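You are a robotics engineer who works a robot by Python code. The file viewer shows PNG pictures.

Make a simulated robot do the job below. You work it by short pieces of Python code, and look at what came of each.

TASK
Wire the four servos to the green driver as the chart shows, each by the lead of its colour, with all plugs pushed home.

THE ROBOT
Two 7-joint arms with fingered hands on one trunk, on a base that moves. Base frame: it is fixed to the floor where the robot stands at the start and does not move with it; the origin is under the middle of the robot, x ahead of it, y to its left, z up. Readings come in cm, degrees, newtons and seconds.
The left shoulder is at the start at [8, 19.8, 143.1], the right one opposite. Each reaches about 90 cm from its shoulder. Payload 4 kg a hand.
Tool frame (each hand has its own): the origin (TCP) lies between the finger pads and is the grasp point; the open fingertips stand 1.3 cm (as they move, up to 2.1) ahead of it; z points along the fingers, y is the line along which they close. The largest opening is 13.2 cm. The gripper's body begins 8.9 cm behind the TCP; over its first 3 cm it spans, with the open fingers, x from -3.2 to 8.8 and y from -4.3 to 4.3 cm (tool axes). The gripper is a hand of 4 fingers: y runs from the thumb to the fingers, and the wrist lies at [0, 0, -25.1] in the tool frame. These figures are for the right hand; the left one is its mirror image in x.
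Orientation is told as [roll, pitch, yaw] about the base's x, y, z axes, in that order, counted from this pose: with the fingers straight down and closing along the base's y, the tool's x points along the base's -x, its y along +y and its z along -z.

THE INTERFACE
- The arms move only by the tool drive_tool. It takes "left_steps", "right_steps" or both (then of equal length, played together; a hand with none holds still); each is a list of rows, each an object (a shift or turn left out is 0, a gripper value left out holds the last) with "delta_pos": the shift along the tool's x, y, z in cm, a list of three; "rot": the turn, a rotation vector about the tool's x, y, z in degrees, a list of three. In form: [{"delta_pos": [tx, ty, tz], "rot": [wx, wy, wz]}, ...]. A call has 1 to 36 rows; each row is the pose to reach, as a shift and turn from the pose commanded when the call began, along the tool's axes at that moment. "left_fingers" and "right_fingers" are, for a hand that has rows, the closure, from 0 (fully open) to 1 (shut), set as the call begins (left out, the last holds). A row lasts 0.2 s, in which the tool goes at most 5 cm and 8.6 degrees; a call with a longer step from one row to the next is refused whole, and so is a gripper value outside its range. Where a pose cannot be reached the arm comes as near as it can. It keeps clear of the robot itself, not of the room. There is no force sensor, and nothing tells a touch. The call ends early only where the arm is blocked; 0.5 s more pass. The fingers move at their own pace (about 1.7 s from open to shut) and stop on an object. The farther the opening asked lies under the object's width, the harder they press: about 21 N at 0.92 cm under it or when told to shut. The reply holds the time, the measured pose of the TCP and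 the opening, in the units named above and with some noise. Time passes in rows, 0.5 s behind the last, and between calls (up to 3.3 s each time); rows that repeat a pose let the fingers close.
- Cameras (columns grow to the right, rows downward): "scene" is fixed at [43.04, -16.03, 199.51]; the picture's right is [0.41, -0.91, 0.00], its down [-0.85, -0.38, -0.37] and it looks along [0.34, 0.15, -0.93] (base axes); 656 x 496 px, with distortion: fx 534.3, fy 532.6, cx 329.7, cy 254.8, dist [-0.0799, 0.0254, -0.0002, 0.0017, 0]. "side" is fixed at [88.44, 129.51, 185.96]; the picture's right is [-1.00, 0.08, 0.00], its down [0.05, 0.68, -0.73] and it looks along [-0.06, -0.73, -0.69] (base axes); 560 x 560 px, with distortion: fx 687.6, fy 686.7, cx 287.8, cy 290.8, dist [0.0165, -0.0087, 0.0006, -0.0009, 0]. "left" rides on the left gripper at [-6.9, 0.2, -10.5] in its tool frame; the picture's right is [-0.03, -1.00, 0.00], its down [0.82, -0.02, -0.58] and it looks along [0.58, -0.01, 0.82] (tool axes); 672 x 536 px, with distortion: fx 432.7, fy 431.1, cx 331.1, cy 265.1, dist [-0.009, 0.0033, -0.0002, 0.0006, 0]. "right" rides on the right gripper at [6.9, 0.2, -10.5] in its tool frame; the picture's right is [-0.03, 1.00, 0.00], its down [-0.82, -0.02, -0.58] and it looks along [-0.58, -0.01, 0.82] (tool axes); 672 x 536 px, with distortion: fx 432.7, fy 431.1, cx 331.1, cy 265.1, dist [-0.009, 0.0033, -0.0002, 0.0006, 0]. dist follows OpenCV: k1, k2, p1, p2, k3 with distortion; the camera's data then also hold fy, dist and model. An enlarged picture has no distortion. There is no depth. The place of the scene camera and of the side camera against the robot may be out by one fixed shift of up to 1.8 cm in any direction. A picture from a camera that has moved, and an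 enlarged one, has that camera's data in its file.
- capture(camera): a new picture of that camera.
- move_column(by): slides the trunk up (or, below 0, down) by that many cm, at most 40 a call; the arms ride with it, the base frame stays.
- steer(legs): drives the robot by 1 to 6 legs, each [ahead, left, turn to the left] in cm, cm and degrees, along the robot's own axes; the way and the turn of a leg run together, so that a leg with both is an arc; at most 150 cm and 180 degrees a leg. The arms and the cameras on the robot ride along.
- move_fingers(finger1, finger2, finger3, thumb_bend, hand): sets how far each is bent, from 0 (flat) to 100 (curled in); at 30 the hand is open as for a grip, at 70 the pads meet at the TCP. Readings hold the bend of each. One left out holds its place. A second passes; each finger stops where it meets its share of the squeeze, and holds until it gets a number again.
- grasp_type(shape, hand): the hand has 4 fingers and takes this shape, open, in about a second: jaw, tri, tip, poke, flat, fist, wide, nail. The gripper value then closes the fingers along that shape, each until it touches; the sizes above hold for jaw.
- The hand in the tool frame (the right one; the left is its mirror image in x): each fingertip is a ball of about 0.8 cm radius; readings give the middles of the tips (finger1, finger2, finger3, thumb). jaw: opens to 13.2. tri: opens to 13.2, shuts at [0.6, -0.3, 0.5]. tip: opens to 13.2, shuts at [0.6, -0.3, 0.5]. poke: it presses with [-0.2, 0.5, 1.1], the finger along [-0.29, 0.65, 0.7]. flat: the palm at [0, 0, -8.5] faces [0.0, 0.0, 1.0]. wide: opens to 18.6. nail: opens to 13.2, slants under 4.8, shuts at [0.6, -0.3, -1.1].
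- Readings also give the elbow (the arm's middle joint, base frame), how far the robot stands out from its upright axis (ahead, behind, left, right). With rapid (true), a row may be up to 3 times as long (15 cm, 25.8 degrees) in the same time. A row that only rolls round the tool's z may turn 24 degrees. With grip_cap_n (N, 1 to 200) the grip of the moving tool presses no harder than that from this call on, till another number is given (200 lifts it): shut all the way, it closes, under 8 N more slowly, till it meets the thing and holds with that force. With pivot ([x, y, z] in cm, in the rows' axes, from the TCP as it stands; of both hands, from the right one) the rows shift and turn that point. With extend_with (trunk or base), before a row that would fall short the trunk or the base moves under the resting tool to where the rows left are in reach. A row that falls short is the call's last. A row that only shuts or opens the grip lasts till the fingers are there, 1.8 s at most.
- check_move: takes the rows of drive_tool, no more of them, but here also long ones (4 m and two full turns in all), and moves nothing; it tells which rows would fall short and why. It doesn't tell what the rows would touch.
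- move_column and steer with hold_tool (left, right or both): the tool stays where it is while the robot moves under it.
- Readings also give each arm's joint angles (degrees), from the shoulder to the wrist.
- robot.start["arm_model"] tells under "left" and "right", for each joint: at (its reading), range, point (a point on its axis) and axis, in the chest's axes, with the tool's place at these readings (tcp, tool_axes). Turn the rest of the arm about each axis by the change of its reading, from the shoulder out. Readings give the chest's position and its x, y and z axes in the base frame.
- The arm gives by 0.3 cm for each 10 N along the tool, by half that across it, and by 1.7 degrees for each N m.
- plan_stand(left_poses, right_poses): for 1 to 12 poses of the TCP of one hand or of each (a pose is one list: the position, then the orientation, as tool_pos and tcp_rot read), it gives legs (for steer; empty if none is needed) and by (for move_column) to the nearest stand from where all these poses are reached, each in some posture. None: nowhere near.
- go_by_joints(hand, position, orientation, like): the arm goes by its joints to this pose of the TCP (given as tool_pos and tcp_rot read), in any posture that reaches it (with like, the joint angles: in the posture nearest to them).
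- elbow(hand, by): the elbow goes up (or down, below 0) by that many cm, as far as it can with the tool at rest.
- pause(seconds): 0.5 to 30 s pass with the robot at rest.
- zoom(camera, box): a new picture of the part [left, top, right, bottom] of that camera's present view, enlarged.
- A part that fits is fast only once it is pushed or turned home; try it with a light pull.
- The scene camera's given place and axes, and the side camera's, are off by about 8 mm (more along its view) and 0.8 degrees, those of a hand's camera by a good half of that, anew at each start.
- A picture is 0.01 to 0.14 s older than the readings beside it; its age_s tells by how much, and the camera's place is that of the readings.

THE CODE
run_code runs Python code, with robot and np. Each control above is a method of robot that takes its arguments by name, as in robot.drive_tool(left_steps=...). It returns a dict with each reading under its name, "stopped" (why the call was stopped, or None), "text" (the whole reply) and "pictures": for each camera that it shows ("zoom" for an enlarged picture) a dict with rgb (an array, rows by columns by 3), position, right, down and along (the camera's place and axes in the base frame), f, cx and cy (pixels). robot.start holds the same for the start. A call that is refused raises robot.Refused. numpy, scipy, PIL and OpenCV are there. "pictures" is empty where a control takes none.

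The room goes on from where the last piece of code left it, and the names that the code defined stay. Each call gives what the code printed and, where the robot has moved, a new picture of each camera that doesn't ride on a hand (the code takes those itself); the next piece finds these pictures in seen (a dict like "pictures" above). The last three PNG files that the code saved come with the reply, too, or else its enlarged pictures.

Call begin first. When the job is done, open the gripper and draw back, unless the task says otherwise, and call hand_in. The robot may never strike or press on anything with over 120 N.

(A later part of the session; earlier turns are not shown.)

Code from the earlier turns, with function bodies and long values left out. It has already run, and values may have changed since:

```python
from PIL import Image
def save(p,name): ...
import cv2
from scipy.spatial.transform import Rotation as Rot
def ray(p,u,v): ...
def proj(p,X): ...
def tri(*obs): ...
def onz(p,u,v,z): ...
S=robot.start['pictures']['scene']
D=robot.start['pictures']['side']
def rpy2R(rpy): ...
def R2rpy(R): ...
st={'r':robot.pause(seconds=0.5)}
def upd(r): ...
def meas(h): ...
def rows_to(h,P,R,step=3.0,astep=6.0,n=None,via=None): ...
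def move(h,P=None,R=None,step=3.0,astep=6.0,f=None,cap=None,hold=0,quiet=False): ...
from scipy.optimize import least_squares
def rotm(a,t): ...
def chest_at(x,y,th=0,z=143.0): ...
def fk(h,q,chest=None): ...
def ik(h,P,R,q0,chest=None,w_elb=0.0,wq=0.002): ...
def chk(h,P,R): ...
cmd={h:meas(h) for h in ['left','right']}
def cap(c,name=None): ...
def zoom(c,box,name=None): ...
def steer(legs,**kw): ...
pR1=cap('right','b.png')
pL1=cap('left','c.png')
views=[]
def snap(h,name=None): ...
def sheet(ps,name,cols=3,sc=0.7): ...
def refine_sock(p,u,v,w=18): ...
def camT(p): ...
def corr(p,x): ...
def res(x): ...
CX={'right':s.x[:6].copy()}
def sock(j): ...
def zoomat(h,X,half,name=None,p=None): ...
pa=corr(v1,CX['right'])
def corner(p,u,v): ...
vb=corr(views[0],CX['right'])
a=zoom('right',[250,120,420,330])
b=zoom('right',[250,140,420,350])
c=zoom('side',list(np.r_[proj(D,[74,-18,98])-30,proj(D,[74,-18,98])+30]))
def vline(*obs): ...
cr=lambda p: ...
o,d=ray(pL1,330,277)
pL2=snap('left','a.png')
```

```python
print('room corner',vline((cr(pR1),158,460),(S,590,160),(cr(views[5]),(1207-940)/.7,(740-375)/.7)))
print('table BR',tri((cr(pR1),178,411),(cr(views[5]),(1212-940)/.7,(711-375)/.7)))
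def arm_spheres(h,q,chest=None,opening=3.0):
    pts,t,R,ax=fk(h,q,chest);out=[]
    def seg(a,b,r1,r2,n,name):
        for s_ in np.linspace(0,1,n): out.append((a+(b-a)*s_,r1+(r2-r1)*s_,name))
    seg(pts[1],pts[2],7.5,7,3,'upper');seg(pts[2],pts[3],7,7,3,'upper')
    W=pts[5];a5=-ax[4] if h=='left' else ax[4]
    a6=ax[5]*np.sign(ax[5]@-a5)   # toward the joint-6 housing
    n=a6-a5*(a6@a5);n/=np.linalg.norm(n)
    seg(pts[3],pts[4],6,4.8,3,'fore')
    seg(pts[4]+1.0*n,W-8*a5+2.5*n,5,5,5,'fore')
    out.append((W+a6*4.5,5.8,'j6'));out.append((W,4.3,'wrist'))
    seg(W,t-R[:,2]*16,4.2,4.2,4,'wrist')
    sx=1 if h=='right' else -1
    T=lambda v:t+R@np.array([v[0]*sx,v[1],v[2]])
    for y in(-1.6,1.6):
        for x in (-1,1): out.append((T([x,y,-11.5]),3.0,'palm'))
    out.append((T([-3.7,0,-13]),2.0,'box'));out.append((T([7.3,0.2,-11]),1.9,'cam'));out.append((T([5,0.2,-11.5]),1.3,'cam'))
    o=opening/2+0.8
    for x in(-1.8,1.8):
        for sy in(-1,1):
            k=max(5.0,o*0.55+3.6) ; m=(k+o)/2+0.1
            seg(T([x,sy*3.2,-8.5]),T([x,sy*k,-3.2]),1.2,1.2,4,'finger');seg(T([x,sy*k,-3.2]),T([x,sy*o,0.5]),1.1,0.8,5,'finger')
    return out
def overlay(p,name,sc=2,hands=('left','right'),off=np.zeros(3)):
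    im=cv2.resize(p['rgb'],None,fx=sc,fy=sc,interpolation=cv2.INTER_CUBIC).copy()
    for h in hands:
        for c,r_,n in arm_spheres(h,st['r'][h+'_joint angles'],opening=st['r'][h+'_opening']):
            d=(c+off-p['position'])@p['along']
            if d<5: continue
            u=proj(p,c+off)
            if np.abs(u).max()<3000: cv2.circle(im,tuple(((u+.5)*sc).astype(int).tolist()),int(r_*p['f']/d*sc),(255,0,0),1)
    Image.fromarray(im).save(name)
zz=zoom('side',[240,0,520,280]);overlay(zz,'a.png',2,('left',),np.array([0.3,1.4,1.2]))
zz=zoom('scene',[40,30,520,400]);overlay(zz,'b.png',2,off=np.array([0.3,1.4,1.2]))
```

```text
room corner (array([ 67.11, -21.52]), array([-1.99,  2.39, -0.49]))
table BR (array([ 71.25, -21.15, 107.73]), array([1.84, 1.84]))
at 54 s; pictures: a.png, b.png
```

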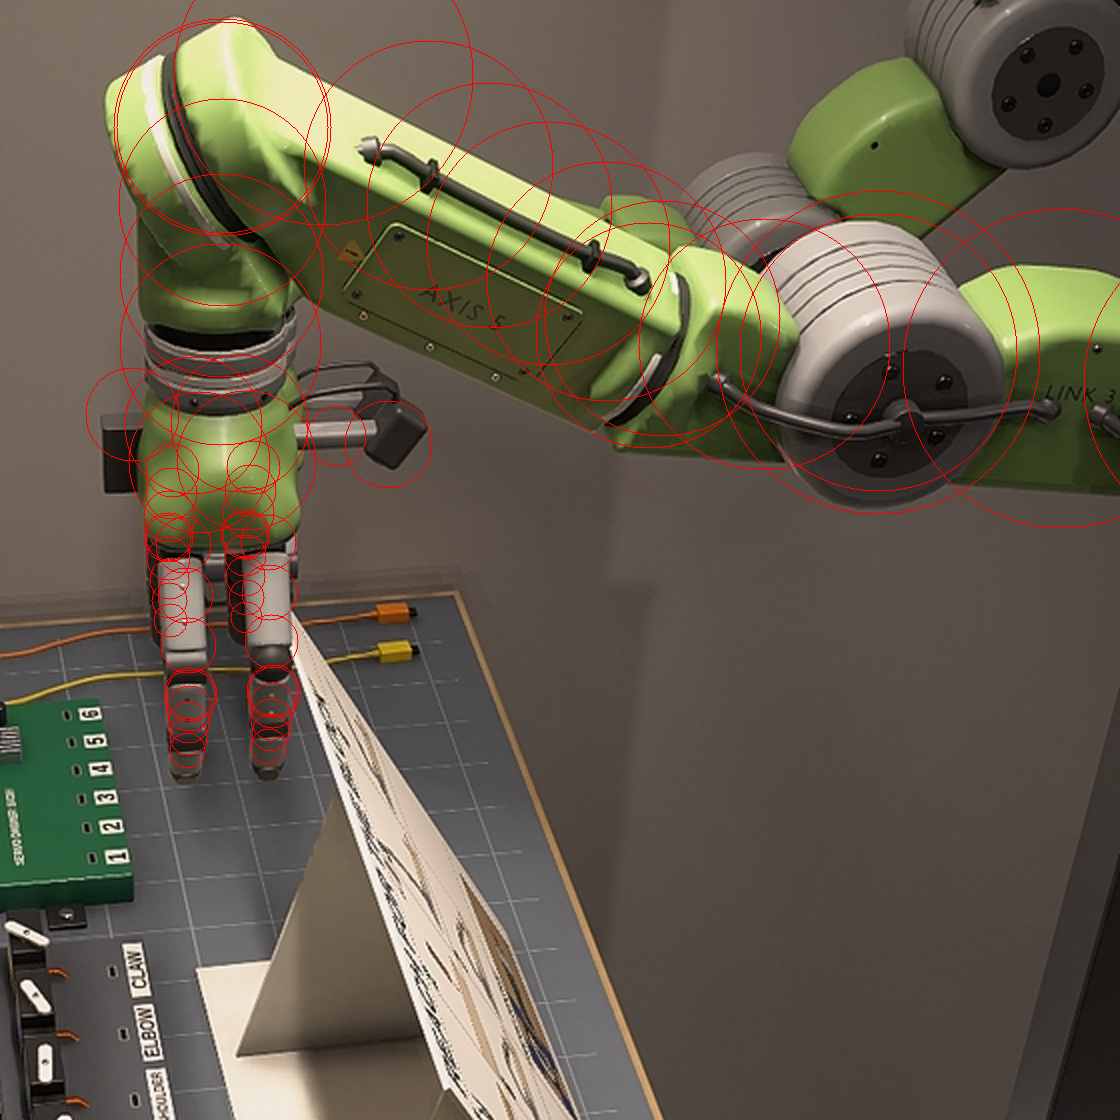

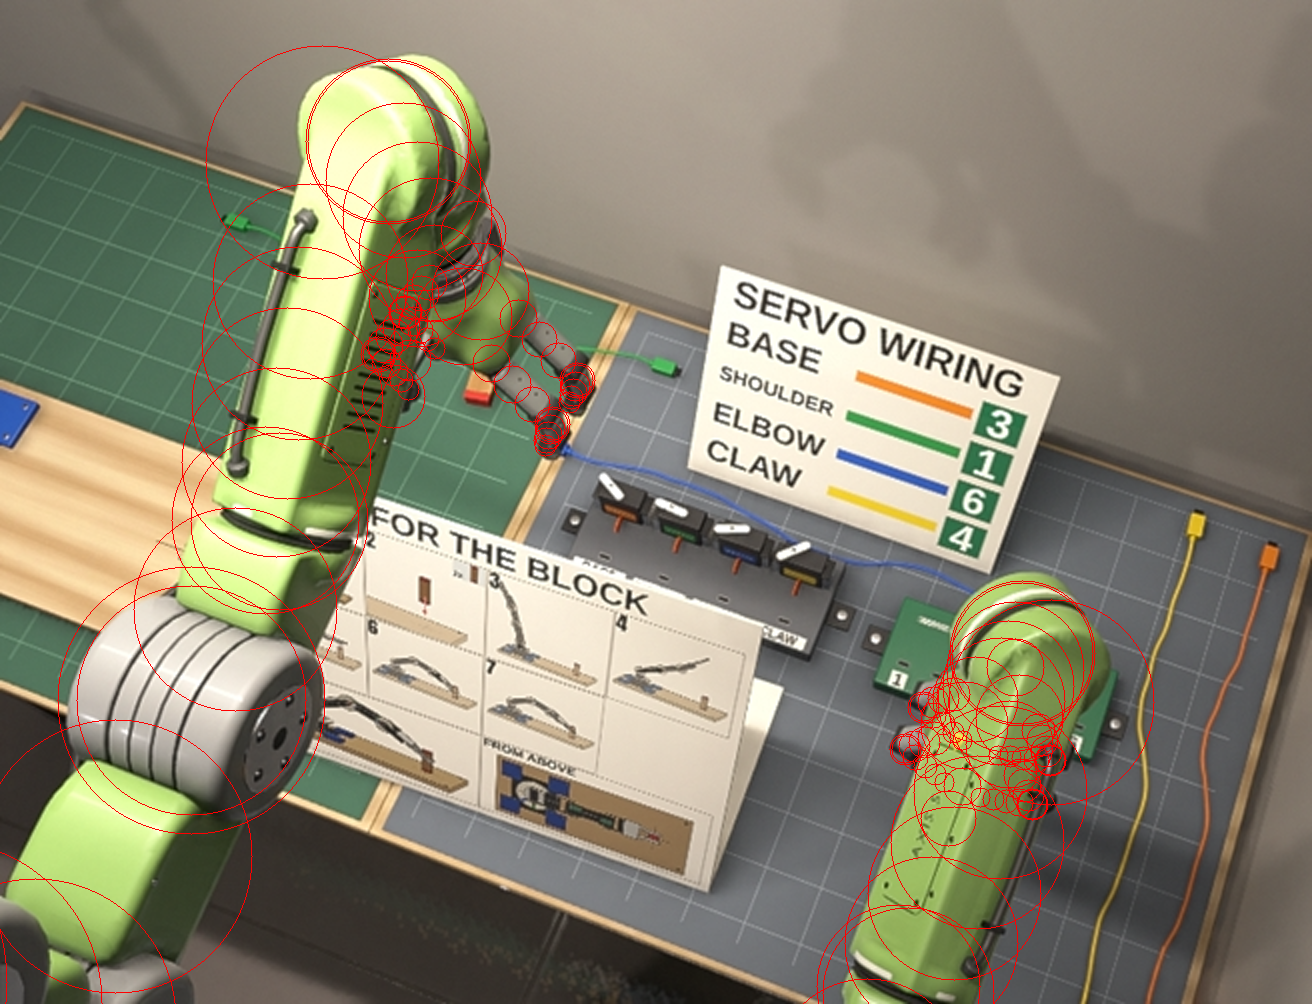

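```python
print('room corner',vline((cr(pR1),158,460),(S,590,160),(cr(views[3]),(207)/.7,(740-375)/.7)))
print('table BR',tri((cr(pR1),178,411),(cr(views[3]),(212)/.7,(711-375)/.7)),onz(cr(pR1),178,411,80.03))
print('table edge',onz(cr(pR1),0,0,80.03),onz(cr(pR1),110,262,80.03))
print('chart',tri((pL2,277,387),(S,302,125)),onz(pL2,287,197,80.1),onz(pL2,296,291,80.1),onz(pa,404,374,80.1),onz(pa,405,531,80.1))
print('back edge',onz(pL2,330,296,80),onz(pL2,590,293,80))
print('plugs',onz(pL2,342,264,80.8),onz(pL2,399,175,80.8),[onz(cr(pR1),*uv,80.8) for uv in [(199,393),(262,394)]])
print('block',onz(pL2,481,187,81.5),onz(pL2,481,243,81.5))
print('servo socks',[onz(pL2,*uv,82.1) for uv in [(307,91),(246,93),(185,95),(125,97)]])
```

```text
room corner (array([111.47, -39.53]), array([ 0.96, -0.68, -0.3 ]))
table BR (array([115.96, -42.46,  76.01]), array([0.1, 0.1])) [110.81 -40.    80.03]
table edge [ 69.05 -41.42  80.03] [ 89.38 -41.01  80.03]
chart (array([104.41,  18.17, 100.11]), array([0.61, 0.61])) [94.58 17.31 80.1 ] [108.52  18.1   80.1 ] [ 95.91 -13.22  80.1 ] [109.8  -12.72  80.1 ]
back edge [109.33  22.7   80.  ] [107.77  57.84  80.  ]
plugs [103.4   24.06  80.8 ] [91.18 29.83 80.8 ] [array([106.68, -36.39,  80.8 ]), array([107.03, -29.38,  80.8 ])]
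block [92.02 38.94 81.5 ] [99.32 40.61 81.5 ]
servo socks [array([82.28, 19.75, 82.1 ]), array([82.63, 13.88, 82.1 ]), array([82.97,  7.97, 82.1 ]), array([83.32,  2.12, 82.1 ])]
at 54 s; pictures: none, as the robot has not moved
```

```python
TH=2.3
RU=rotm([0,0,1],np.radians(TH))
def arm_spheres(h,q,chest=None,opening=3.0):
    pts,t,R,ax=fk(h,q,chest);out=[]
    def seg(a,b,r1,r2,n,name):
        for s_ in np.linspace(0,1,n): out.append((a+(b-a)*s_,r1+(r2-r1)*s_,name))
    seg(pts[1],pts[2],7.5,7,3,'upper');seg(pts[2],pts[3],7,6.5,3,'upper')
    W=pts[5];a5=-ax[4] if h=='left' else ax[4]
    seg(pts[3],pts[4]-a5*1.5,6,5,3,'fore');seg(pts[4],W,4.7,4.7,9,'fore')
    out.append((W,5.2,'wrist'));seg(W,t-R[:,2]*15,4.0,3.5,5,'wrist')
    sx=1 if h=='right' else -1
    T=lambda v:t+R@np.array([v[0]*sx,v[1],v[2]])
    for y in(-1.6,1.6):
        for x in (-1,1): out.append((T([x,y,-11.3]),2.8,'palm'))
    out.append((T([-3.5,0,-13]),1.9,'box'));out.append((T([7.3,0.2,-11]),1.8,'cam'));out.append((T([5,0.2,-11.5]),1.3,'cam'))
    o=opening/2+0.8;k=max(4.6,o*0.42+3.9)
    for x in(-1.8,1.8):
        for sy in(-1,1):
            seg(T([x,sy*3.2,-8.5]),T([x,sy*k,-3.2]),1.1,1.1,4,'finger');seg(T([x,sy*k,-3.2]),T([x,sy*o,0.5]),1.1,0.8,5,'finger')
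    return out
def d_tri(P,a,b,c):
    n=np.cross(b-a,c-a);n/=np.linalg.norm(n);d=(P-a)@n;Q=P-np.outer(d,n);ins=np.ones(len(P),bool);de=[]
    for u,v in((a,b),(b,c),(c,a)):
        ins&=(np.cross(v-u,Q-u)@n>=0);s_=np.clip((P-u)@(v-u)/((v-u)@(v-u)),0,1);de.append(np.linalg.norm(P-u-np.outer(s_,v-u),axis=1))
    return np.where(ins,np.abs(d),np.min(de,0))
A_=lambda *a:np.array(a,float)
def quad(a,b,c,d): return [(a,b,c),(a,c,d)]
TRIS={'card':quad(A_(55.5,41,80),A_(59.3,-1.5,80),A_(74,-0.8,106.5),A_(70.2,41.7,106.5))+[(A_(70.5,7.3,98),A_(76.6,7.4,80),A_(59,6,80)),(A_(68.2,32.7,98),A_(74.3,32.8,80),A_(57,31.5,80))],
'chart':quad(A_(94.6,17.4,80),A_(95.9,-13.2,80),A_(105.9,-12.8,99.5),A_(104.6,18.1,99.5))+[(A_(95.9,-13,80),A_(109.8,-12.7,80),A_(103,-12.8,93)),(A_(94.6,17.4,80),A_(108.5,18,80),A_(102,17.7,93))]}
BOX={'servos':(A_(86.0,-1.5,80),A_(89.5,23,86.0)),'plate':(A_(79.6,-1.5,80),A_(90,23,82.1)),'driver':(A_(81.2,-27.3,80),A_(91,-7,82.1)),'sink':(A_(87.5,-26,80),A_(91,-19.5,83.5)),'model':(A_(55,72,80),A_(85,100,112))}
def clearance(h,q,chest=None,opening=3.0,skip=()):
    sp=arm_spheres(h,q,chest,opening);P=np.array([s_[0] for s_ in sp]);r_=np.array([s_[1] for s_ in sp]);nm=[s_[2] for s_ in sp];out={}
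    for k,ts in TRIS.items(): out[k]=np.min([d_tri(P,*t) for t in ts],0)-r_
    for k,(lo,hi) in BOX.items(): out[k]=np.linalg.norm(np.maximum(0,np.maximum(lo-P,P-hi)),axis=1)-r_
    Q=(P-A_(111.3,-40.3,0))@RU
    out['back']=-Q[:,0]-r_;out['rwall']=Q[:,1]-r_
    out['table']=np.hypot(np.maximum(0,P[:,2]-80),np.maximum(0,-Q[:,0]-55.5))-r_
    return {k:(float(v.min()),nm[v.argmin()]) for k,v in out.items() if k not in skip}
def plan(h,P,R,q=None,start=None,opening=None,n=8,chest=None,lim=4.0,show=True):
    p0,Ra=cmd[h] if start is None else start;P=np.array(P,float)
    q=np.array(st['r'][h+'_joint angles']) if q is None else q
    if opening is None: opening=st['r'][h+'_opening']
    rv=Rot.from_matrix(Ra.T@R).as_rotvec();best={};em=0
    for s_ in np.linspace(0,1,n+1)[1:]:
        q,e=ik(h,p0+(P-p0)*s_,Ra@Rot.from_rotvec(rv*s_).as_matrix(),q,chest);em=max(em,e)
        for k,v in clearance(h,q,chest,opening).items():
            if k not in best or v[0]<best[k][0]: best[k]=(round(v[0],1),v[1],round(s_,2))
    if show: print('plan',h,'ikerr %.2f'%em,q.round(0),{k:v for k,v in best.items() if v[0]<lim})
    return q,em,best
def smove(h,P=None,R=None,margin=1.0,ok=(),**kw):
    if P is None:P=cmd[h][0]
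    if R is None:R=cmd[h][1]
    op=st['r'][h+'_opening']
    if kw.get('f') is not None: op=max(op,13.2*(1-kw['f']))
    q,em,b=plan(h,P,R,opening=op,show=False)
    bad={k:v for k,v in b.items() if v[0]<margin and k not in ok}
    if bad or em>0.5: raise RuntimeError(f'unsafe {bad} ikerr {em:.2f} q {q.round(0)}')
    r=move(h,P,R,**kw)
    c={k:(round(v[0],1),v[1]) for k,v in clearance(h,r[h+'_joint angles'],opening=r[h+'_opening']).items() if v[0]<3}
    if c and not kw.get('quiet'): print('   near',c)
    return r
upd(robot.grasp_type(shape='tip',hand='right'))
smove('right',[66,-26,92],rpy2R([0,0,0]),f=0.72,hold=3)
smove('right',[61,-33,87],rpy2R([0,0,0]),hold=3);print(st['r']['stands out'])
v=snap('right','a.png');z=zoomat('right',[62,-33.6,80.5],70,'b.png')
```

```text
right [ 65.86 -25.96  92.1 ] [0.1, 0.0, -0.1] err [-0.14  0.04  0.1 ] 0.14 open 3.97 q [10.7, -22.1, 42.4, 84.0, 132.3, 131.3, 31.5]
right [ 60.81 -32.94  87.07] [0.1, 0.0, -0.1] err [-0.19  0.06  0.07] 0.14 open 3.7 q [25.4, -24.5, 36.4, 84.7, 139.7, 119.1, 24.2]
[59.3, 27.5, 29.5, 39.4]
at 58 s; pictures: scene, side, a.png, b.png
```

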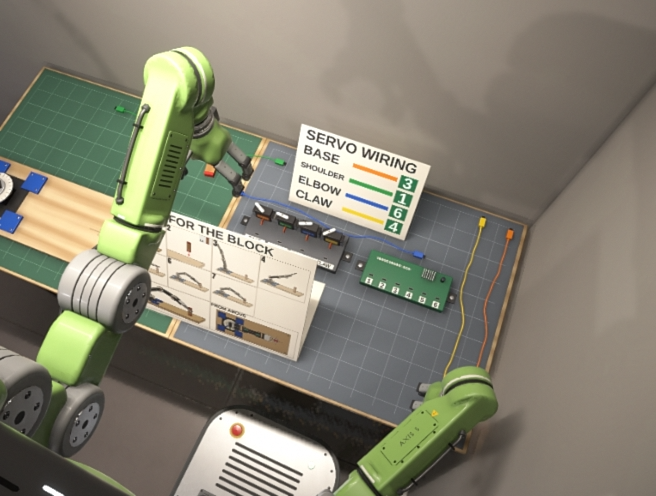

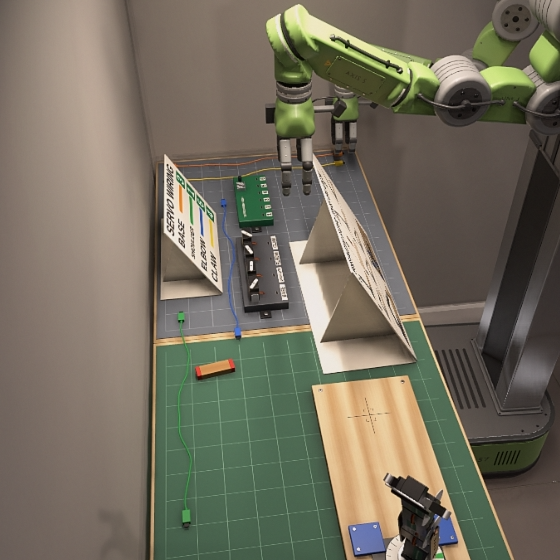

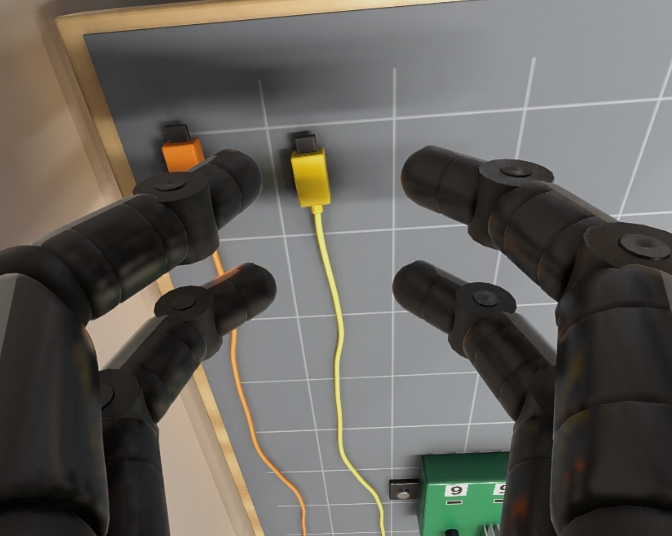

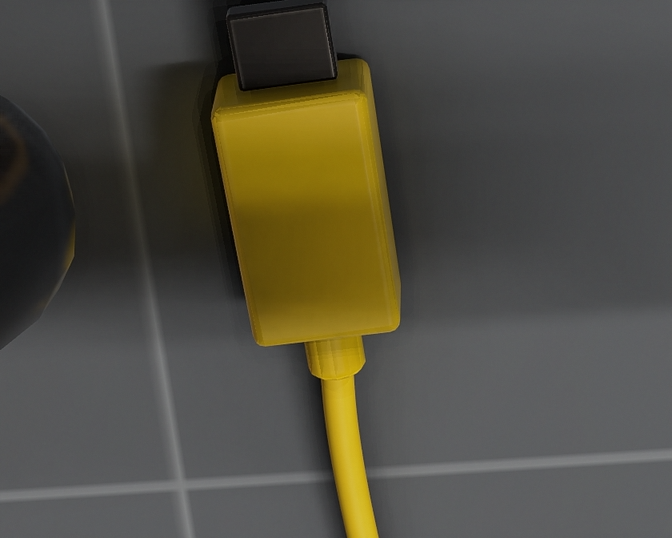

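```python
Y0=onz(z,305,215,80.9);print(Y0)
zs=[z]
smove('right',[63,-30,86],rpy2R([0,0,-60]),f=0.5,hold=5)
zs.append(zoomat('right',Y0-[0,0,.4],62))
smove('right',[64,-31,87],rpy2R([0,0,-130]),hold=5)
zs.append(zoomat('right',Y0-[0,0,.4],62))
save(zs[1],'a.png');save(zs[2],'b.png');print(st['r']['stands out'])
```

```text
[ 61.32 -33.82  80.9 ]
right [ 62.89 -30.01  85.97] [-0.2, 0.0, -59.9] err [-0.11 -0.01 -0.03] 0.22 open 6.52 q [18.8, -18.9, 28.1, 87.1, 139.8, 118.8, 90.7]
right [ 63.92 -30.94  87.09] [0.0, 0.1, -130.1] err [-0.08  0.06  0.09] 0.14 open 6.52 q [19.9, -14.1, 22.9, 90.5, 137.4, 123.1, 157.3]
[59.3, 27.5, 29.5, 37.6]
at 65 s; pictures: scene, side, a.png, b.png
```

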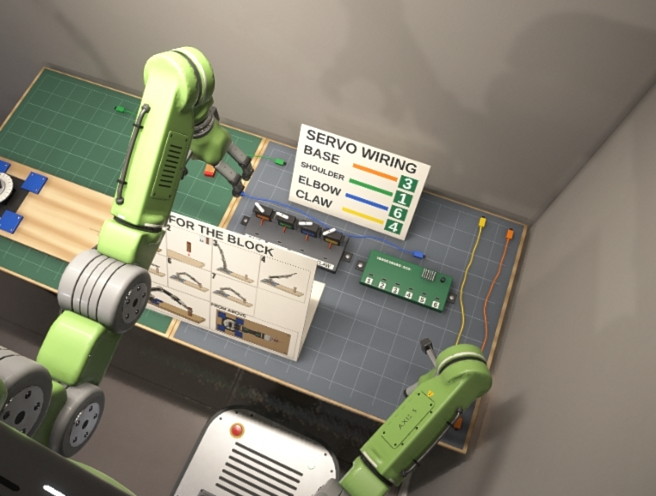

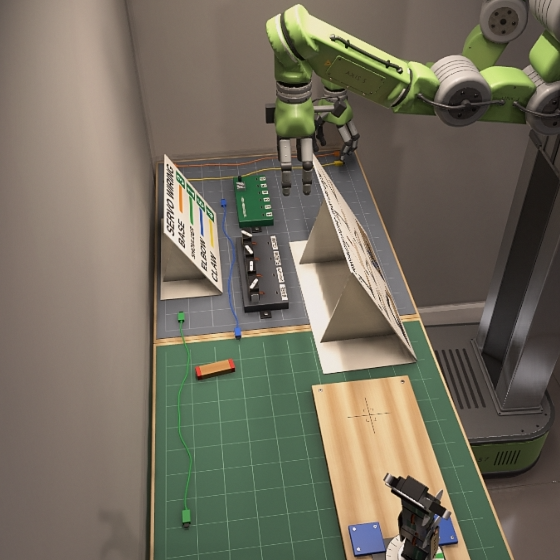

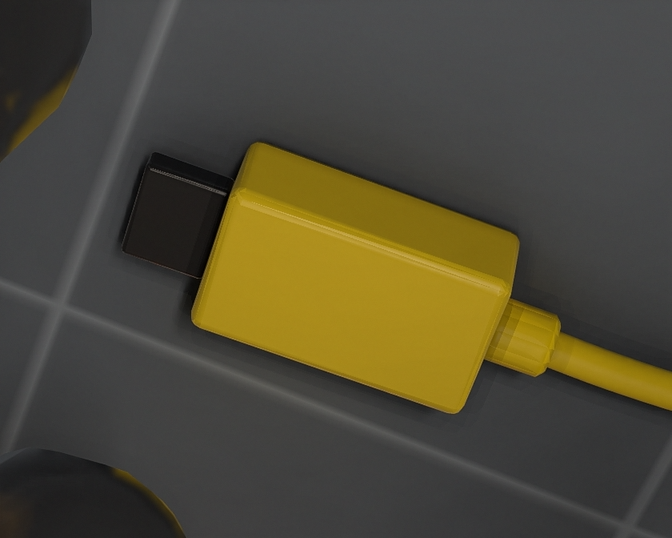

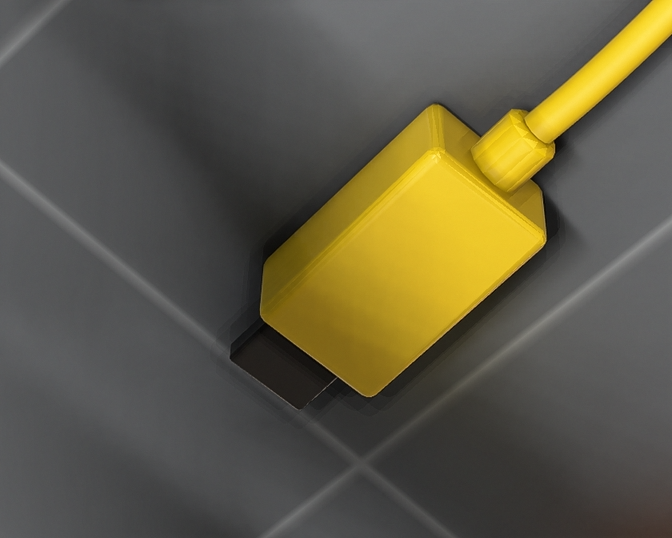

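```python
def cmask(rgb,col):
    im=cv2.GaussianBlur(rgb,(0,0),0.8);hsv=cv2.cvtColor(im,cv2.COLOR_RGB2HSV).astype(int);H,S_,V=hsv[...,0]*2,hsv[...,1],hsv[...,2]
    f=im.astype(float);ch=f.max(2)-f.min(2)
    lo,hi={'yellow':(40,68),'orange':(10,38),'green':(105,160),'blue':(200,240)}[col]
    return ((H>=lo)&(H<=hi)&(S_>120)&(ch>22)).astype(np.uint8)
def boundary(p,col,seed,openr=0):
    m=cmask(p['rgb'],col);m=cv2.morphologyEx(m,cv2.MORPH_CLOSE,np.ones((5,5),np.uint8))
    n,lab=cv2.connectedComponents(m);u,v=int(seed[0]),int(seed[1])
    ys,xs=np.nonzero(m);k=np.argmin((xs-u)**2+(ys-v)**2);m=(lab==lab[ys[k],xs[k]]).astype(np.uint8)
    cs,_=cv2.findContours(m,cv2.RETR_EXTERNAL,cv2.CHAIN_APPROX_NONE)
    return max(cs,key=len)[:,0,:].astype(float)[::3]
SG=np.array([[a,b,c] for a in(-1,1) for b in(-1,1) for c in(-1,1)],float)
def projN(p,X):
    d=X-p['position'];z_=d@p['along'];x=d@p['right']/z_;y=d@p['down']/z_
    if p.get('dist') is not None:
        k1,k2,p1,p2,k3=p['dist'];r2=x*x+y*y;g=1+k1*r2+k2*r2*r2
        x,y=x*g+2*p1*x*y+p2*(r2+2*x*x),y*g+p1*(r2+2*y*y)+2*p2*x*y
    return np.c_[p['cx']+p['f']*x,p['cy']+p.get('fy',p['f'])*y],z_
def sd_poly(U,B):
    hull=U[cv2.convexHull(U.astype(np.float32),returnPoints=False)[:,0]]
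    a=hull;b=np.roll(hull,-1,0);e=b-a;d=B[:,None]-a[None]
    s_=np.clip((d*e).sum(2)/np.maximum((e*e).sum(1),1e-9),0,1);dist=np.linalg.norm(d-s_[...,None]*e,axis=2).min(1)
    cr_=e[None,:,0]*d[...,1]-e[None,:,1]*d[...,0];ins=(cr_>=0).all(1)|(cr_<=0).all(1)
    return np.where(ins,-dist,dist)
def sil_res(p,B,c,R,dims,rr):
    U,z_=projN(p,c+(SG*(dims/2-rr))@R.T)
    return sd_poly(U,B)-rr*p['f']/z_.mean()+0.5
def plugR(yaw): return rotm([0,0,1],np.radians(yaw))
Bs=[boundary(p,'yellow',proj(p,Y0)) for p in zs]
def f(x):
    out=[]
    for i,(p,B) in enumerate(zip(zs,Bs)):
        out.append(sil_res(p,B-x[8+2*i:10+2*i],x[:3],plugR(x[3]),x[4:7],x[7]))
    return np.r_[np.concatenate(out),x[8:]*0.3]
x=np.r_[Y0-[0,0,.45],176,2.15,1.2,0.9,0.08,np.zeros(6)]
for sc in(10,3,1): x=least_squares(f,x,loss='cauchy',f_scale=sc).x
print(x.round(3).tolist());r_=f(x);print(np.median(np.abs(r_)))
def drawplug(p,c,R,dims=None,off=(0,0),im=None):
    im=p['rgb'].copy() if im is None else im
    dims=PD if dims is None else dims
    for cc,dd,col in[(c,dims,(255,0,0)),(c+R[:,0]*(dims[0]/2+TG[0]/2),TG,(0,255,255))]:
        U,_=projN(p,cc+(SG*dd/2)@R.T);U=U+off
        for i in range(8):
            for j in range(i):
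                if (SG[i]!=SG[j]).sum()==1: cv2.line(im,tuple((U[i]*16).astype(int).tolist()),tuple((U[j]*16).astype(int).tolist()),col,1,cv2.LINE_AA,4)
    return im
PD=x[4:7].copy();RR=x[7];TG=np.array([0.65,0.83,0.25]);xy_=x.copy()
sheet([drawplug(p,x[:3],plugR(x[3]),off=x[8+2*i:10+2*i]) for i,p in enumerate(zs)],'a.png',2,1)
```

```text
[62.271, -33.832, 80.793, 185.338, 3.594, 1.298, 0.898, 0.089, 14.492, -16.359, -2.372, -28.974, 36.975, -21.748]
1.4659029437424067
at 65 s; pictures: a.png
```

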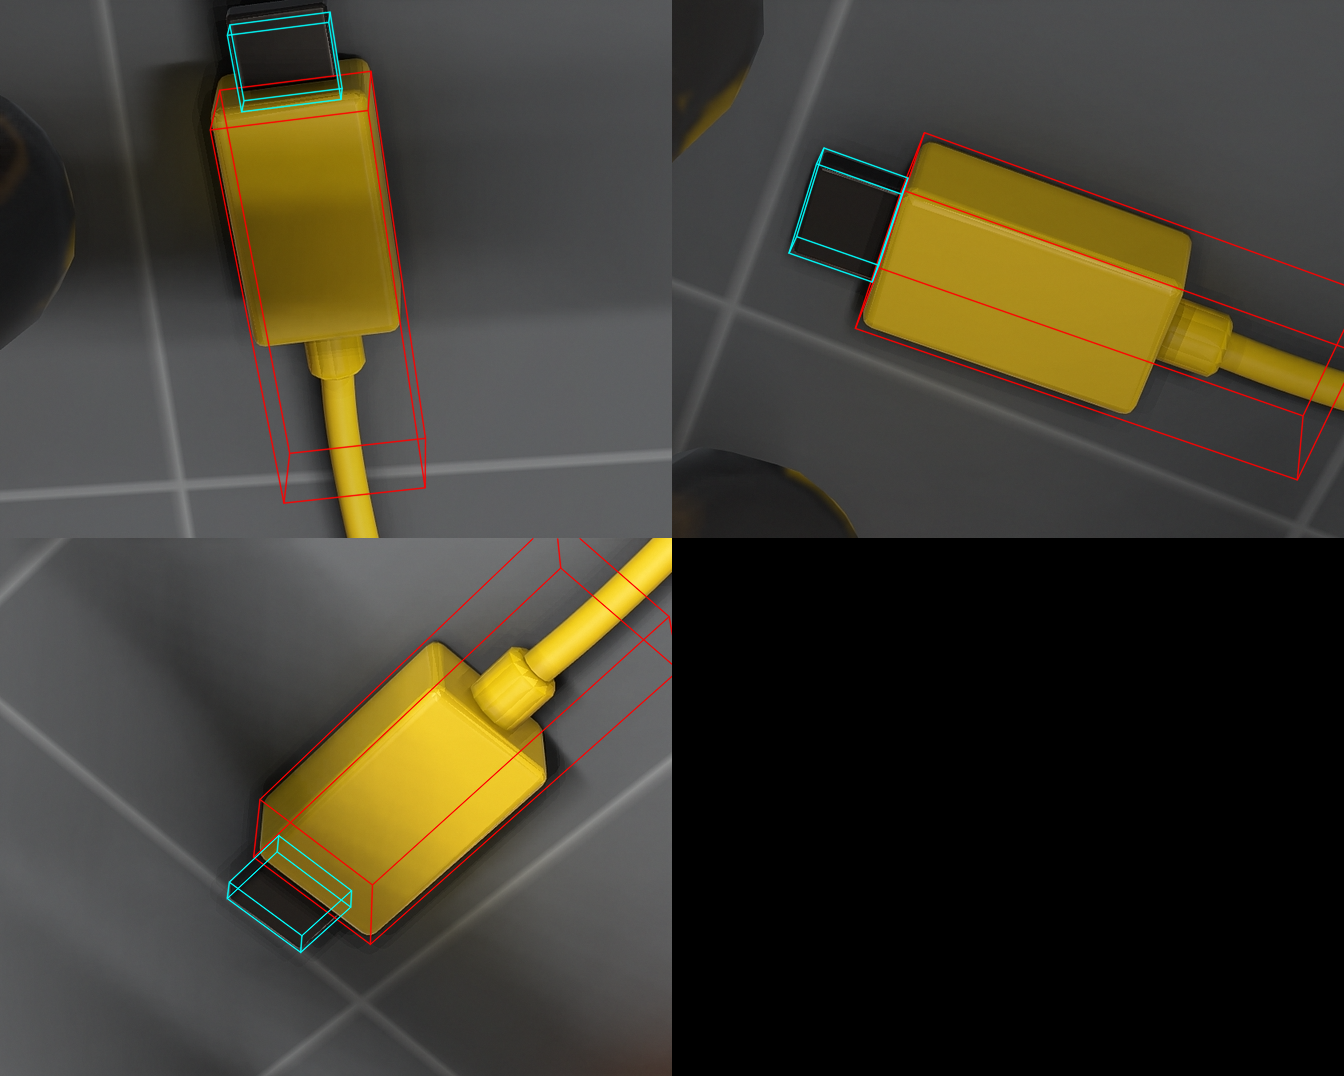

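```python
def boundary(p,col,X,m=None):
    seed=proj(p,X);ppc=p['f']/((X-p['position'])@p['along'])
    if m is None:m=cmask(p['rgb'],col)
    m=cv2.morphologyEx(m,cv2.MORPH_CLOSE,np.ones((5,5),np.uint8))
    n,lab=cv2.connectedComponents(m);u,v=int(seed[0]),int(seed[1])
    k=int(0.62*ppc)|1;mo=cv2.morphologyEx(m,cv2.MORPH_OPEN,cv2.getStructuringElement(cv2.MORPH_ELLIPSE,(k,k)))
    n2,lab2=cv2.connectedComponents(mo)
    ys,xs=np.nonzero(mo);i=np.argmin((xs-u)**2+(ys-v)**2);m=(lab==lab[ys[i],xs[i]]).astype(np.uint8);mo=(lab2==lab2[ys[i],xs[i]]).astype(np.uint8)
    cs,_=cv2.findContours(m,cv2.RETR_EXTERNAL,cv2.CHAIN_APPROX_NONE);B=max(cs,key=len)[:,0,:]
    dt=cv2.distanceTransform(1-mo,cv2.DIST_L2,5);B=B[dt[B[:,1],B[:,0]]<0.09*ppc]
    H,W=m.shape;B=B[(B[:,0]>1)&(B[:,1]>1)&(B[:,0]<W-2)&(B[:,1]<H-2)]
    return B.astype(float)[::3],np.array([xs[mo[ys,xs]>0].mean(),ys[mo[ys,xs]>0].mean()])
bb=[boundary(p,'yellow',Y0) for p in zs];Bs=[b[0] for b in bb]
X0,e=tri(*[(p,*b[1]) for p,b in zip(zs,bb)]);print(X0,e)
x=np.r_[X0,184,2.15,1.2,0.9,0.08,np.zeros(6)]
for sc in(5,2,1): x=least_squares(f,x,loss='cauchy',f_scale=sc).x
print(x.round(3).tolist());r_=f(x);print(np.median(np.abs(r_)))
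PD=x[4:7].copy();RR=x[7];xy_=x.copy()
sheet([drawplug(p,x[:3],plugR(x[3]),off=x[8+2*i:10+2*i]) for i,p in enumerate(zs)],'a.png',2,1)
```

```text
[ 61.64 -34.02  80.2 ] [0.19 0.1  0.22]
[61.599, -34.015, 80.252, 184.423, 2.406, 1.785, 0.277, 0.138, 0.135, 0.14, -0.218, -0.181, 0.244, 0.032]
2.8794200247392547
at 65 s; pictures: a.png
```

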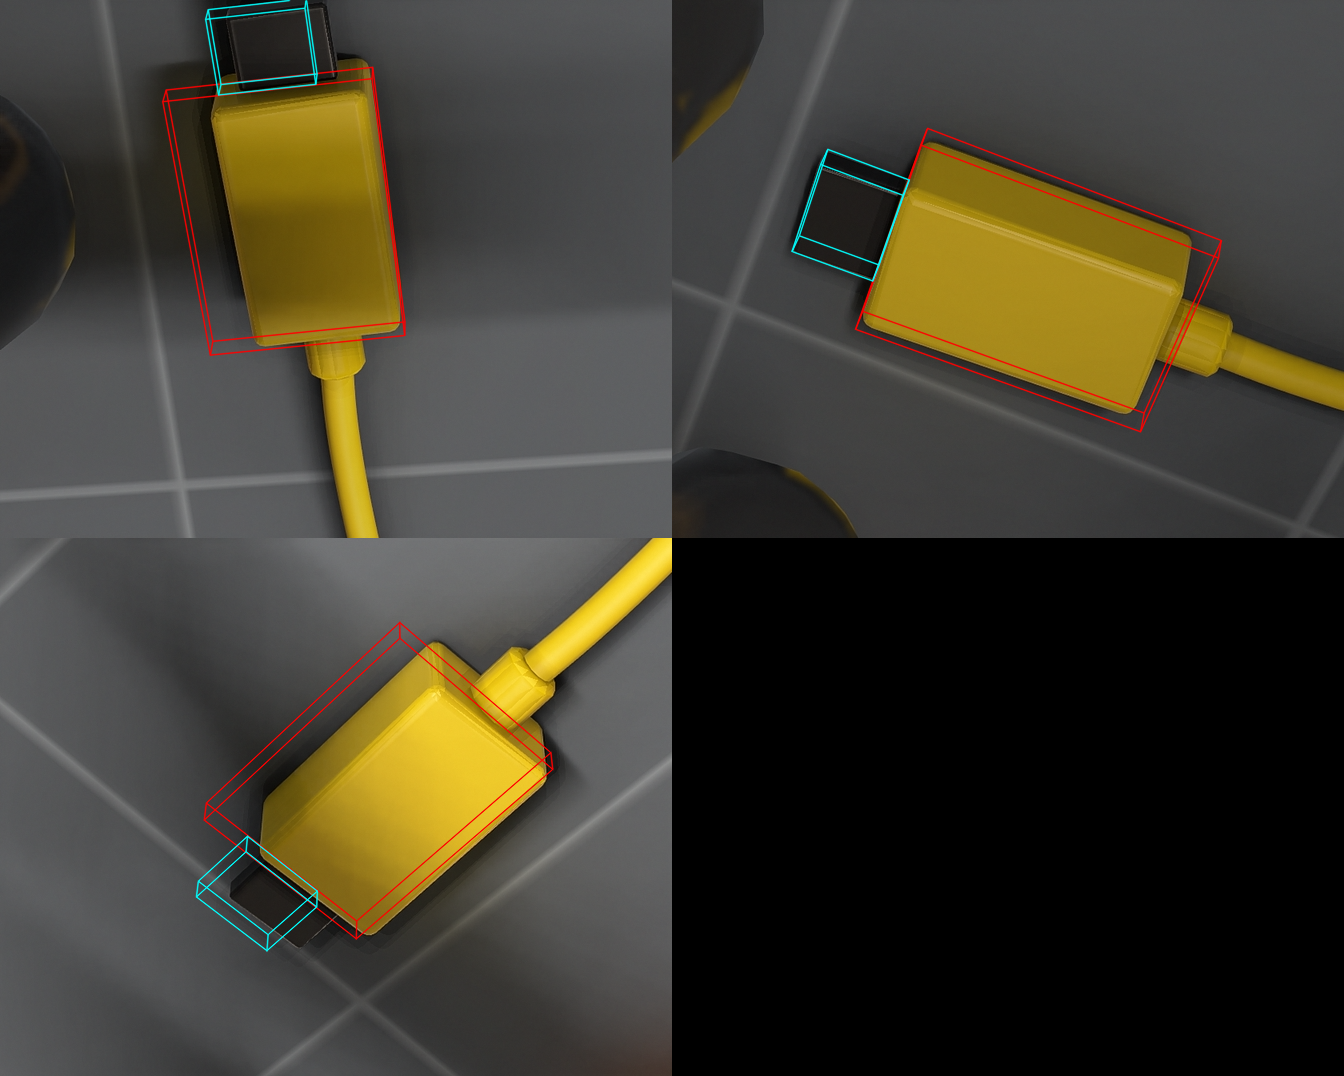

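```python
cal=[]
def look_pose(h,target,dist,rpy):
    R=rpy2R(rpy);sx=1 if h=='right' else -1
    cp=np.array([6.9*sx,0.2,-10.5]);al=np.array([-0.58*sx,0,0.82])
    return np.array(target,float)-R@(cp+al*dist),R
def tiltR(yaw,pitch=0,roll=0): return rotm([0,0,1],np.radians(yaw))@rpy2R([roll,pitch,0])
for yaw,pit,rol,dist in [(-125,0,0,22),(-80,10,0,20),(-40,-10,0,22),(0,0,0,19),(0,25,0,21),(0,-25,0,23),(45,0,10,24),(90,0,0,20),(130,10,0,24),(180,10,0,21),(90,0,-15,30),(0,0,15,28)]:
    R=tiltR(yaw,pit,rol);P,R=look_pose('right',[70,-21,80],dist,R2rpy(R))
    try:
        smove('right',P,R,f=0.0,hold=2,quiet=True)
    except RuntimeError as e:
        print(yaw,pit,rol,e);continue
    upd(robot.pause(seconds=1.5));cal.append(snap('right'))
sheet(cal,'a.png',4,0.5)
```

```text
-125 0 0 unsafe {} ikerr 1.19 q [ -4.  18. -12.  96. 135. 129. 171.]
at 108 s; pictures: scene, side, a.png
```

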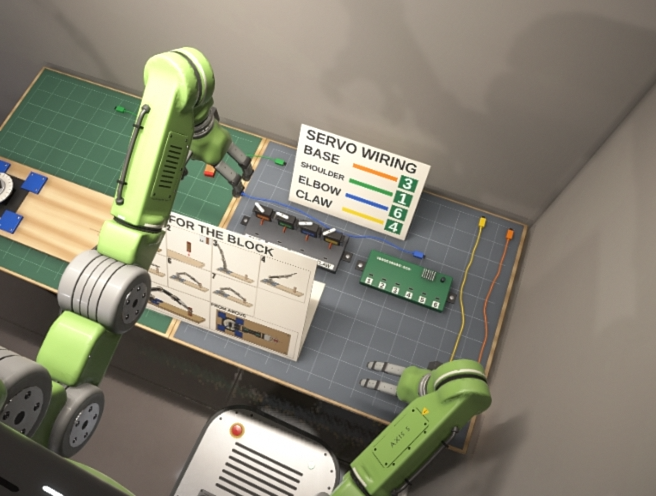

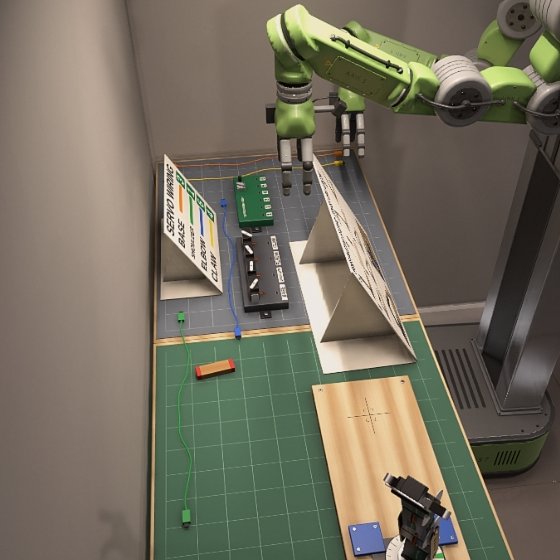

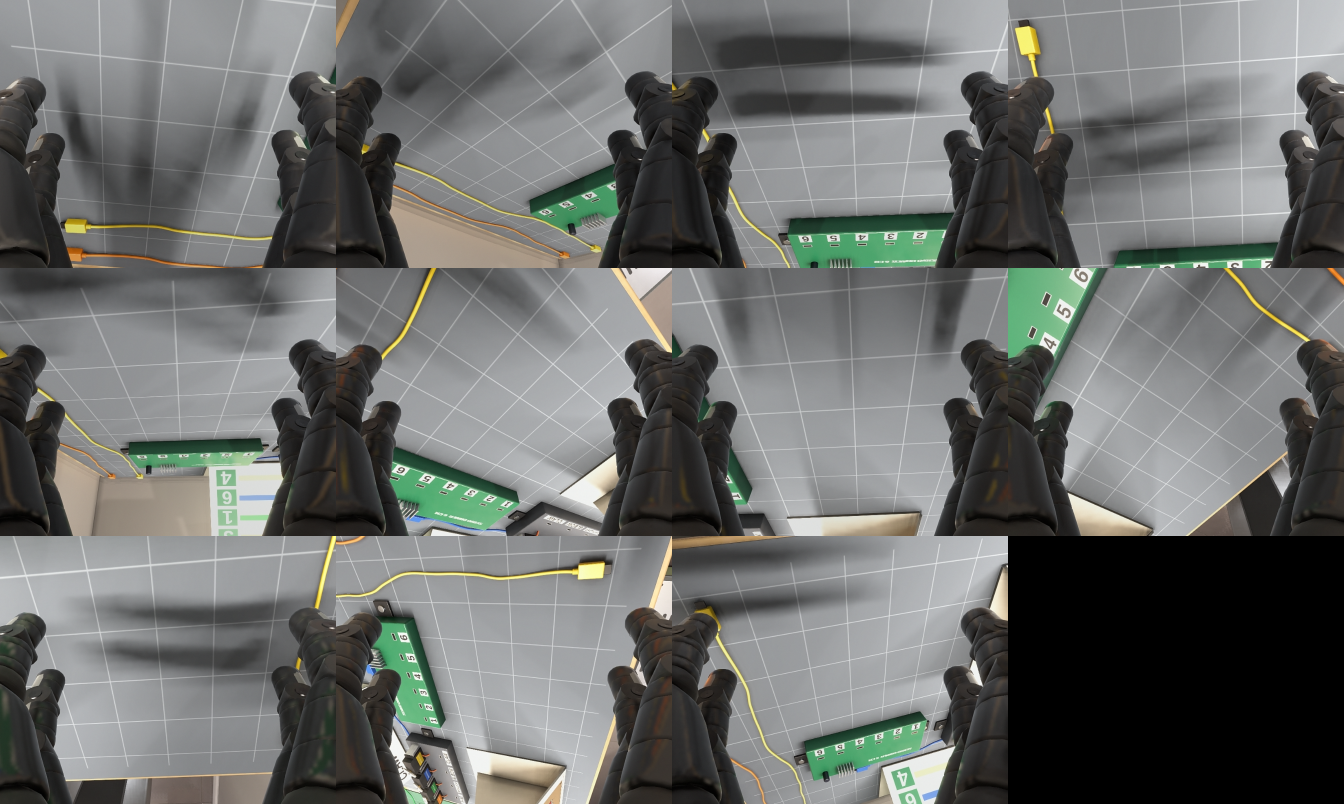

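```python
from scipy.ndimage import map_coordinates,gaussian_filter1d
G=np.array([78.59,-19.53,80.03,2.1,5.11,5.11])
def gridX(G,i,j):
    Rg=rotm([0,0,1],np.radians(G[3]));return G[:3]+Rg@np.array([i*G[4],j*G[5],0])
def find_cross(p,X,G):
    Rg=rotm([0,0,1],np.radians(G[3]));s_=np.arange(-0.9,0.901,0.02)
    A,B=np.meshgrid(s_,s_,indexing='ij');W=X+A.reshape(-1,1)*Rg[:,0]+B.reshape(-1,1)*Rg[:,1]
    U,z_=projN(p,W)
    if z_.min()<3 or U.min()<2 or U[:,0].max()>668 or U[:,1].max()>532: return None
    rgb=np.stack([map_coordinates(p['rgb'][...,k].astype(float),[U[:,1],U[:,0]],order=1).reshape(A.shape) for k in range(3)],2)
    if (rgb.max(2)-rgb.min(2)).max()>32 or rgb.mean(2).min()<45: return None
    g=rgb.mean(2);o=[]
    for axn in(1,0):
        pr=g.mean(axn);pr=gaussian_filter1d(pr,2)-gaussian_filter1d(pr,9)
        k=np.argmax(pr[10:-10])+10
        if pr[k]<3 or k in(10,len(pr)-11): return None
        w=np.maximum(pr[k-6:k+7]-pr[k]*0.4,0);o.append((s_[k-6:k+7]*w).sum()/w.sum())
    return proj(p,X+o[0]*Rg[:,0]+o[1]*Rg[:,1])
def calibrate(cal,x0,G0,fixG=False):
    ob=[]
    for n,p in enumerate(cal):
        pc=corr(p,x0)
        for i in range(-3,1):
            for j in range(-3,4):
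                u=find_cross(pc,gridX(G0,i,j),G0)
                if u is not None: ob.append((n,i,j,u))
    def res(x):
        pcs=[corr(p,x[:6]) for p in cal]
        return np.concatenate([proj(pcs[n],gridX(x[6:],i,j))-u for n,i,j,u in ob]+[x[:3]/0.5,x[3:6]/0.6]+([(x[6:]-G0)*300] if fixG else []))
    s=least_squares(res,np.r_[x0,G0],loss='soft_l1',f_scale=0.7)
    r_=s.fun[:2*len(ob)].reshape(-1,2);ns=np.array([o[0] for o in ob])
    print(s.x.round(3).tolist(),len(ob),np.sqrt((r_**2).mean()))
    for n in range(len(cal)): print(n,(ns==n).sum(),r_[ns==n].mean(0),r_[ns==n].std(0))
    return s.x[:6],s.x[6:],ob
xr,G1,ob=calibrate(cal,CX['right'],G)
xr,G1,ob=calibrate(cal,xr,G1)
```

```text
[0.209, 0.076, 0.577, -0.002, -0.733, 0.048, 78.819, -19.759, 80.133, 2.391, 5.008, 4.991] 196 1.1331994951408848
0 19 [ 0.46 -0.47] [0.13 0.31]
1 18 [ 0.45 -0.02] [0.08 0.12]
2 15 [ 0.7  -1.02] [0.19 0.33]
3 18 [-1.1  -0.26] [0.29 0.37]
4 17 [0.26 0.  ] [0.24 0.43]
5 19 [-0.12 -0.56] [0.2 0.4]
6 19 [-3.6   0.14] [1.11 0.2 ]
7 14 [2.23 0.91] [0.49 0.18]
8 13 [-0.06  1.63] [0.27 0.37]
9 20 [-0.21 -0.29] [0.2  0.25]
10 24 [-0.15  0.98] [0.19 0.12]
[0.205, 0.097, 0.533, 0.037, -0.717, -0.016, 78.838, -19.741, 80.132, 2.462, 5.016, 5.002] 220 1.110390912902509
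0 17 [ 0.58 -0.59] [0.12 0.2 ]
1 17 [ 0.53 -0.06] [0.07 0.08]
2 14 [ 0.81 -1.08] [0.09 0.3 ]
3 18 [-1.07 -0.22] [0.27 0.32]
4 19 [0.28 0.  ] [0.29 0.42]
5 22 [-0.15 -0.46] [0.18 0.45]
6 21 [-3.38  0.05] [1.16 0.21]
7 22 [2.06 0.81] [0.44 0.26]
8 17 [-0.18  1.31] [0.31 0.38]
9 28 [-0.32 -0.45] [0.2  0.27]
10 25 [-0.12  1.02] [0.25 0.11]
at 108 s; pictures: none, as the robot has not moved
```

```python
for p in cal: print(camT(p)[0],Rot.from_matrix(camT(p)[1]).as_rotvec(degrees=True),p['tool'][0]-p['cmd'][0],Rot.from_matrix(p['tool'][1]@p['cmd'][1].T).as_rotvec(degrees=True))
c0=np.mean([camT(p)[0] for p in cal],0);C0=Rot.from_matrix([camT(p)[1] for p in cal]).mean().as_matrix()
def repose(p,key):
    q=dict(p);t,R=p[key];q['position']=t+R@c0;q['right'],q['down'],q['along']=(R@C0).T;return q
for key in['tool','cmd']:
    print(key);calibrate([repose(p,key) for p in cal],xr,G1)
# true camera pose per view, from the grid alone
for n,p in enumerate(cal):
    o=[t for t in ob if t[0]==n];pc=corr(p,xr)
    s=least_squares(lambda x:np.concatenate([proj(corr(pc,x),gridX(G1,i,j))-u for _,i,j,u in o]),np.zeros(6),loss='soft_l1',f_scale=.3)
    pt=corr(pc,s.x);Cn=np.array([pc['right'],pc['down'],pc['along']]).T
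    print(n,pt['position']-pc['position'],Cn@s.x[3:],np.sqrt(np.mean(s.fun**2)).round(2))
```

```text
[  6.84   0.24 -10.48] [-27.35 -27.99  88.18] [-0.18 -0.01  0.1 ] [-0.3  -0.05 -0.  ]
[  6.86   0.02 -10.59] [-27.26 -28.04  88.27] [-0.1   0.09 -0.03] [-0.   0.   0.1]
[  6.95   0.02 -10.48] [-27.46 -28.12  88.34] [-0.1  -0.02  0.16] [ 0.  -0.1  0. ]
[  6.95   0.09 -10.54] [-27.34 -27.98  88.47] [-0.08  0.08 -0.03] [ 0.09 -0.1   0.06]
[  7.04  -0.   -10.53] [-27.31 -28.15  88.41] [-0.11  0.14  0.07] [ 0.18 -0.1   0.18]
[  6.9    0.05 -10.58] [-27.34 -28.15  88.18] [-0.17 -0.06  0.02] [ 0.   -0.14 -0.  ]
[  6.91   0.36 -10.46] [-27.26 -28.06  88.26] [-0.08 -0.14  0.05] [ 0.1 -0.   0. ]
[  7.15   0.13 -10.43] [-27.38 -28.1   88.26] [-0.14  0.08  0.06] [ 0.15  0.13 -0.1 ]
[  7.06   0.28 -10.45] [-27.33 -27.84  88.43] [-0.16  0.03  0.1 ] [0.3  0.3  0.05]
[  7.25   0.28 -10.52] [-27.43 -28.19  88.26] [-0.12  0.11  0.09] [-0.1 -0.1  0.2]
[  7.04  -0.   -10.53] [-27.42 -28.07  88.26] [-0.09  0.14  0.01] [-0.2 -0.2 -0.1]
tool
[0.183, 0.093, 0.651, -0.026, -0.525, -0.345, 78.726, -19.55, 80.174, 2.849, 4.976, 4.968] 222 1.3777707758953652
0 17 [ 2.47 -1.49] [0.28 0.44]
1 18 [-1.06  1.01] [0.38 0.3 ]
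2 13 [ 0.67 -0.31] [0.07 0.18]
3 18 [-0.11 -0.69] [0.55 0.48]
4 19 [-1.5  -0.33] [0.28 0.25]
5 22 [-0.36  3.02] [0.23 0.91]
6 22 [1.15 2.74] [0.62 1.73]
7 23 [-0.04  0.19] [0.27 0.22]
8 17 [-0.33 -1.3 ] [0.35 0.46]
9 28 [ 0.9  -0.59] [0.15 0.22]
10 25 [-0.58  0.28] [0.37 0.13]
cmd
[0.142, 0.215, 0.508, -0.04, -0.414, -0.339, 78.834, -19.615, 80.284, 2.804, 4.979, 4.97] 222 0.8027384843180275
0 18 [0.69 0.14] [0.16 0.1 ]
1 18 [-0.33 -0.56] [0.21 0.2 ]
2 13 [-1.08  0.81] [0.48 0.43]
3 18 [ 0.65 -2.37] [0.38 0.45]
4 19 [0.89 0.5 ] [0.22 0.45]
5 22 [-1.05  0.59] [0.21 0.11]
6 22 [ 0.38 -0.87] [0.16 0.18]
7 22 [-0.13  0.69] [0.31 0.3 ]
8 17 [-0.68  0.03] [0.15 0.24]
9 28 [ 0.38 -0.4 ] [0.37 0.23]
10 25 [-0.27  0.31] [0.3 0.1]
0 [-0.02 -0.04  0.02] [ 0.2  -0.13  0.04] 0.08
1 [ 0.   -0.01 -0.  ] [ 0.06 -0.04  0.04] 0.07
2 [-0.03  0.   -0.01] [0.06 0.05 0.08] 0.12
3 [ 0.01 -0.17  0.03] [ 0.32  0.07 -0.01] 0.1
4 [0.06 0.02 0.01] [-0.15  0.08  0.06] 0.1
5 [-0.02 -0.06  0.  ] [ 0.08  0.06 -0.05] 0.06
6 [0.21 0.   0.08] [-0.12  0.12  0.06] 0.08
7 [-0.02  0.06  0.08] [-0.26  0.19  0.05] 0.08
8 [-0.07  0.08  0.  ] [-0.18 -0.03  0.04] 0.09
9 [0.06 0.09 0.1 ] [-0.27  0.12 -0.04] 0.06
10 [ 0.01 -0.08  0.03] [ 0.09 -0.08  0.05] 0.07
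at 108 s; pictures: none, as the robot has not moved
```

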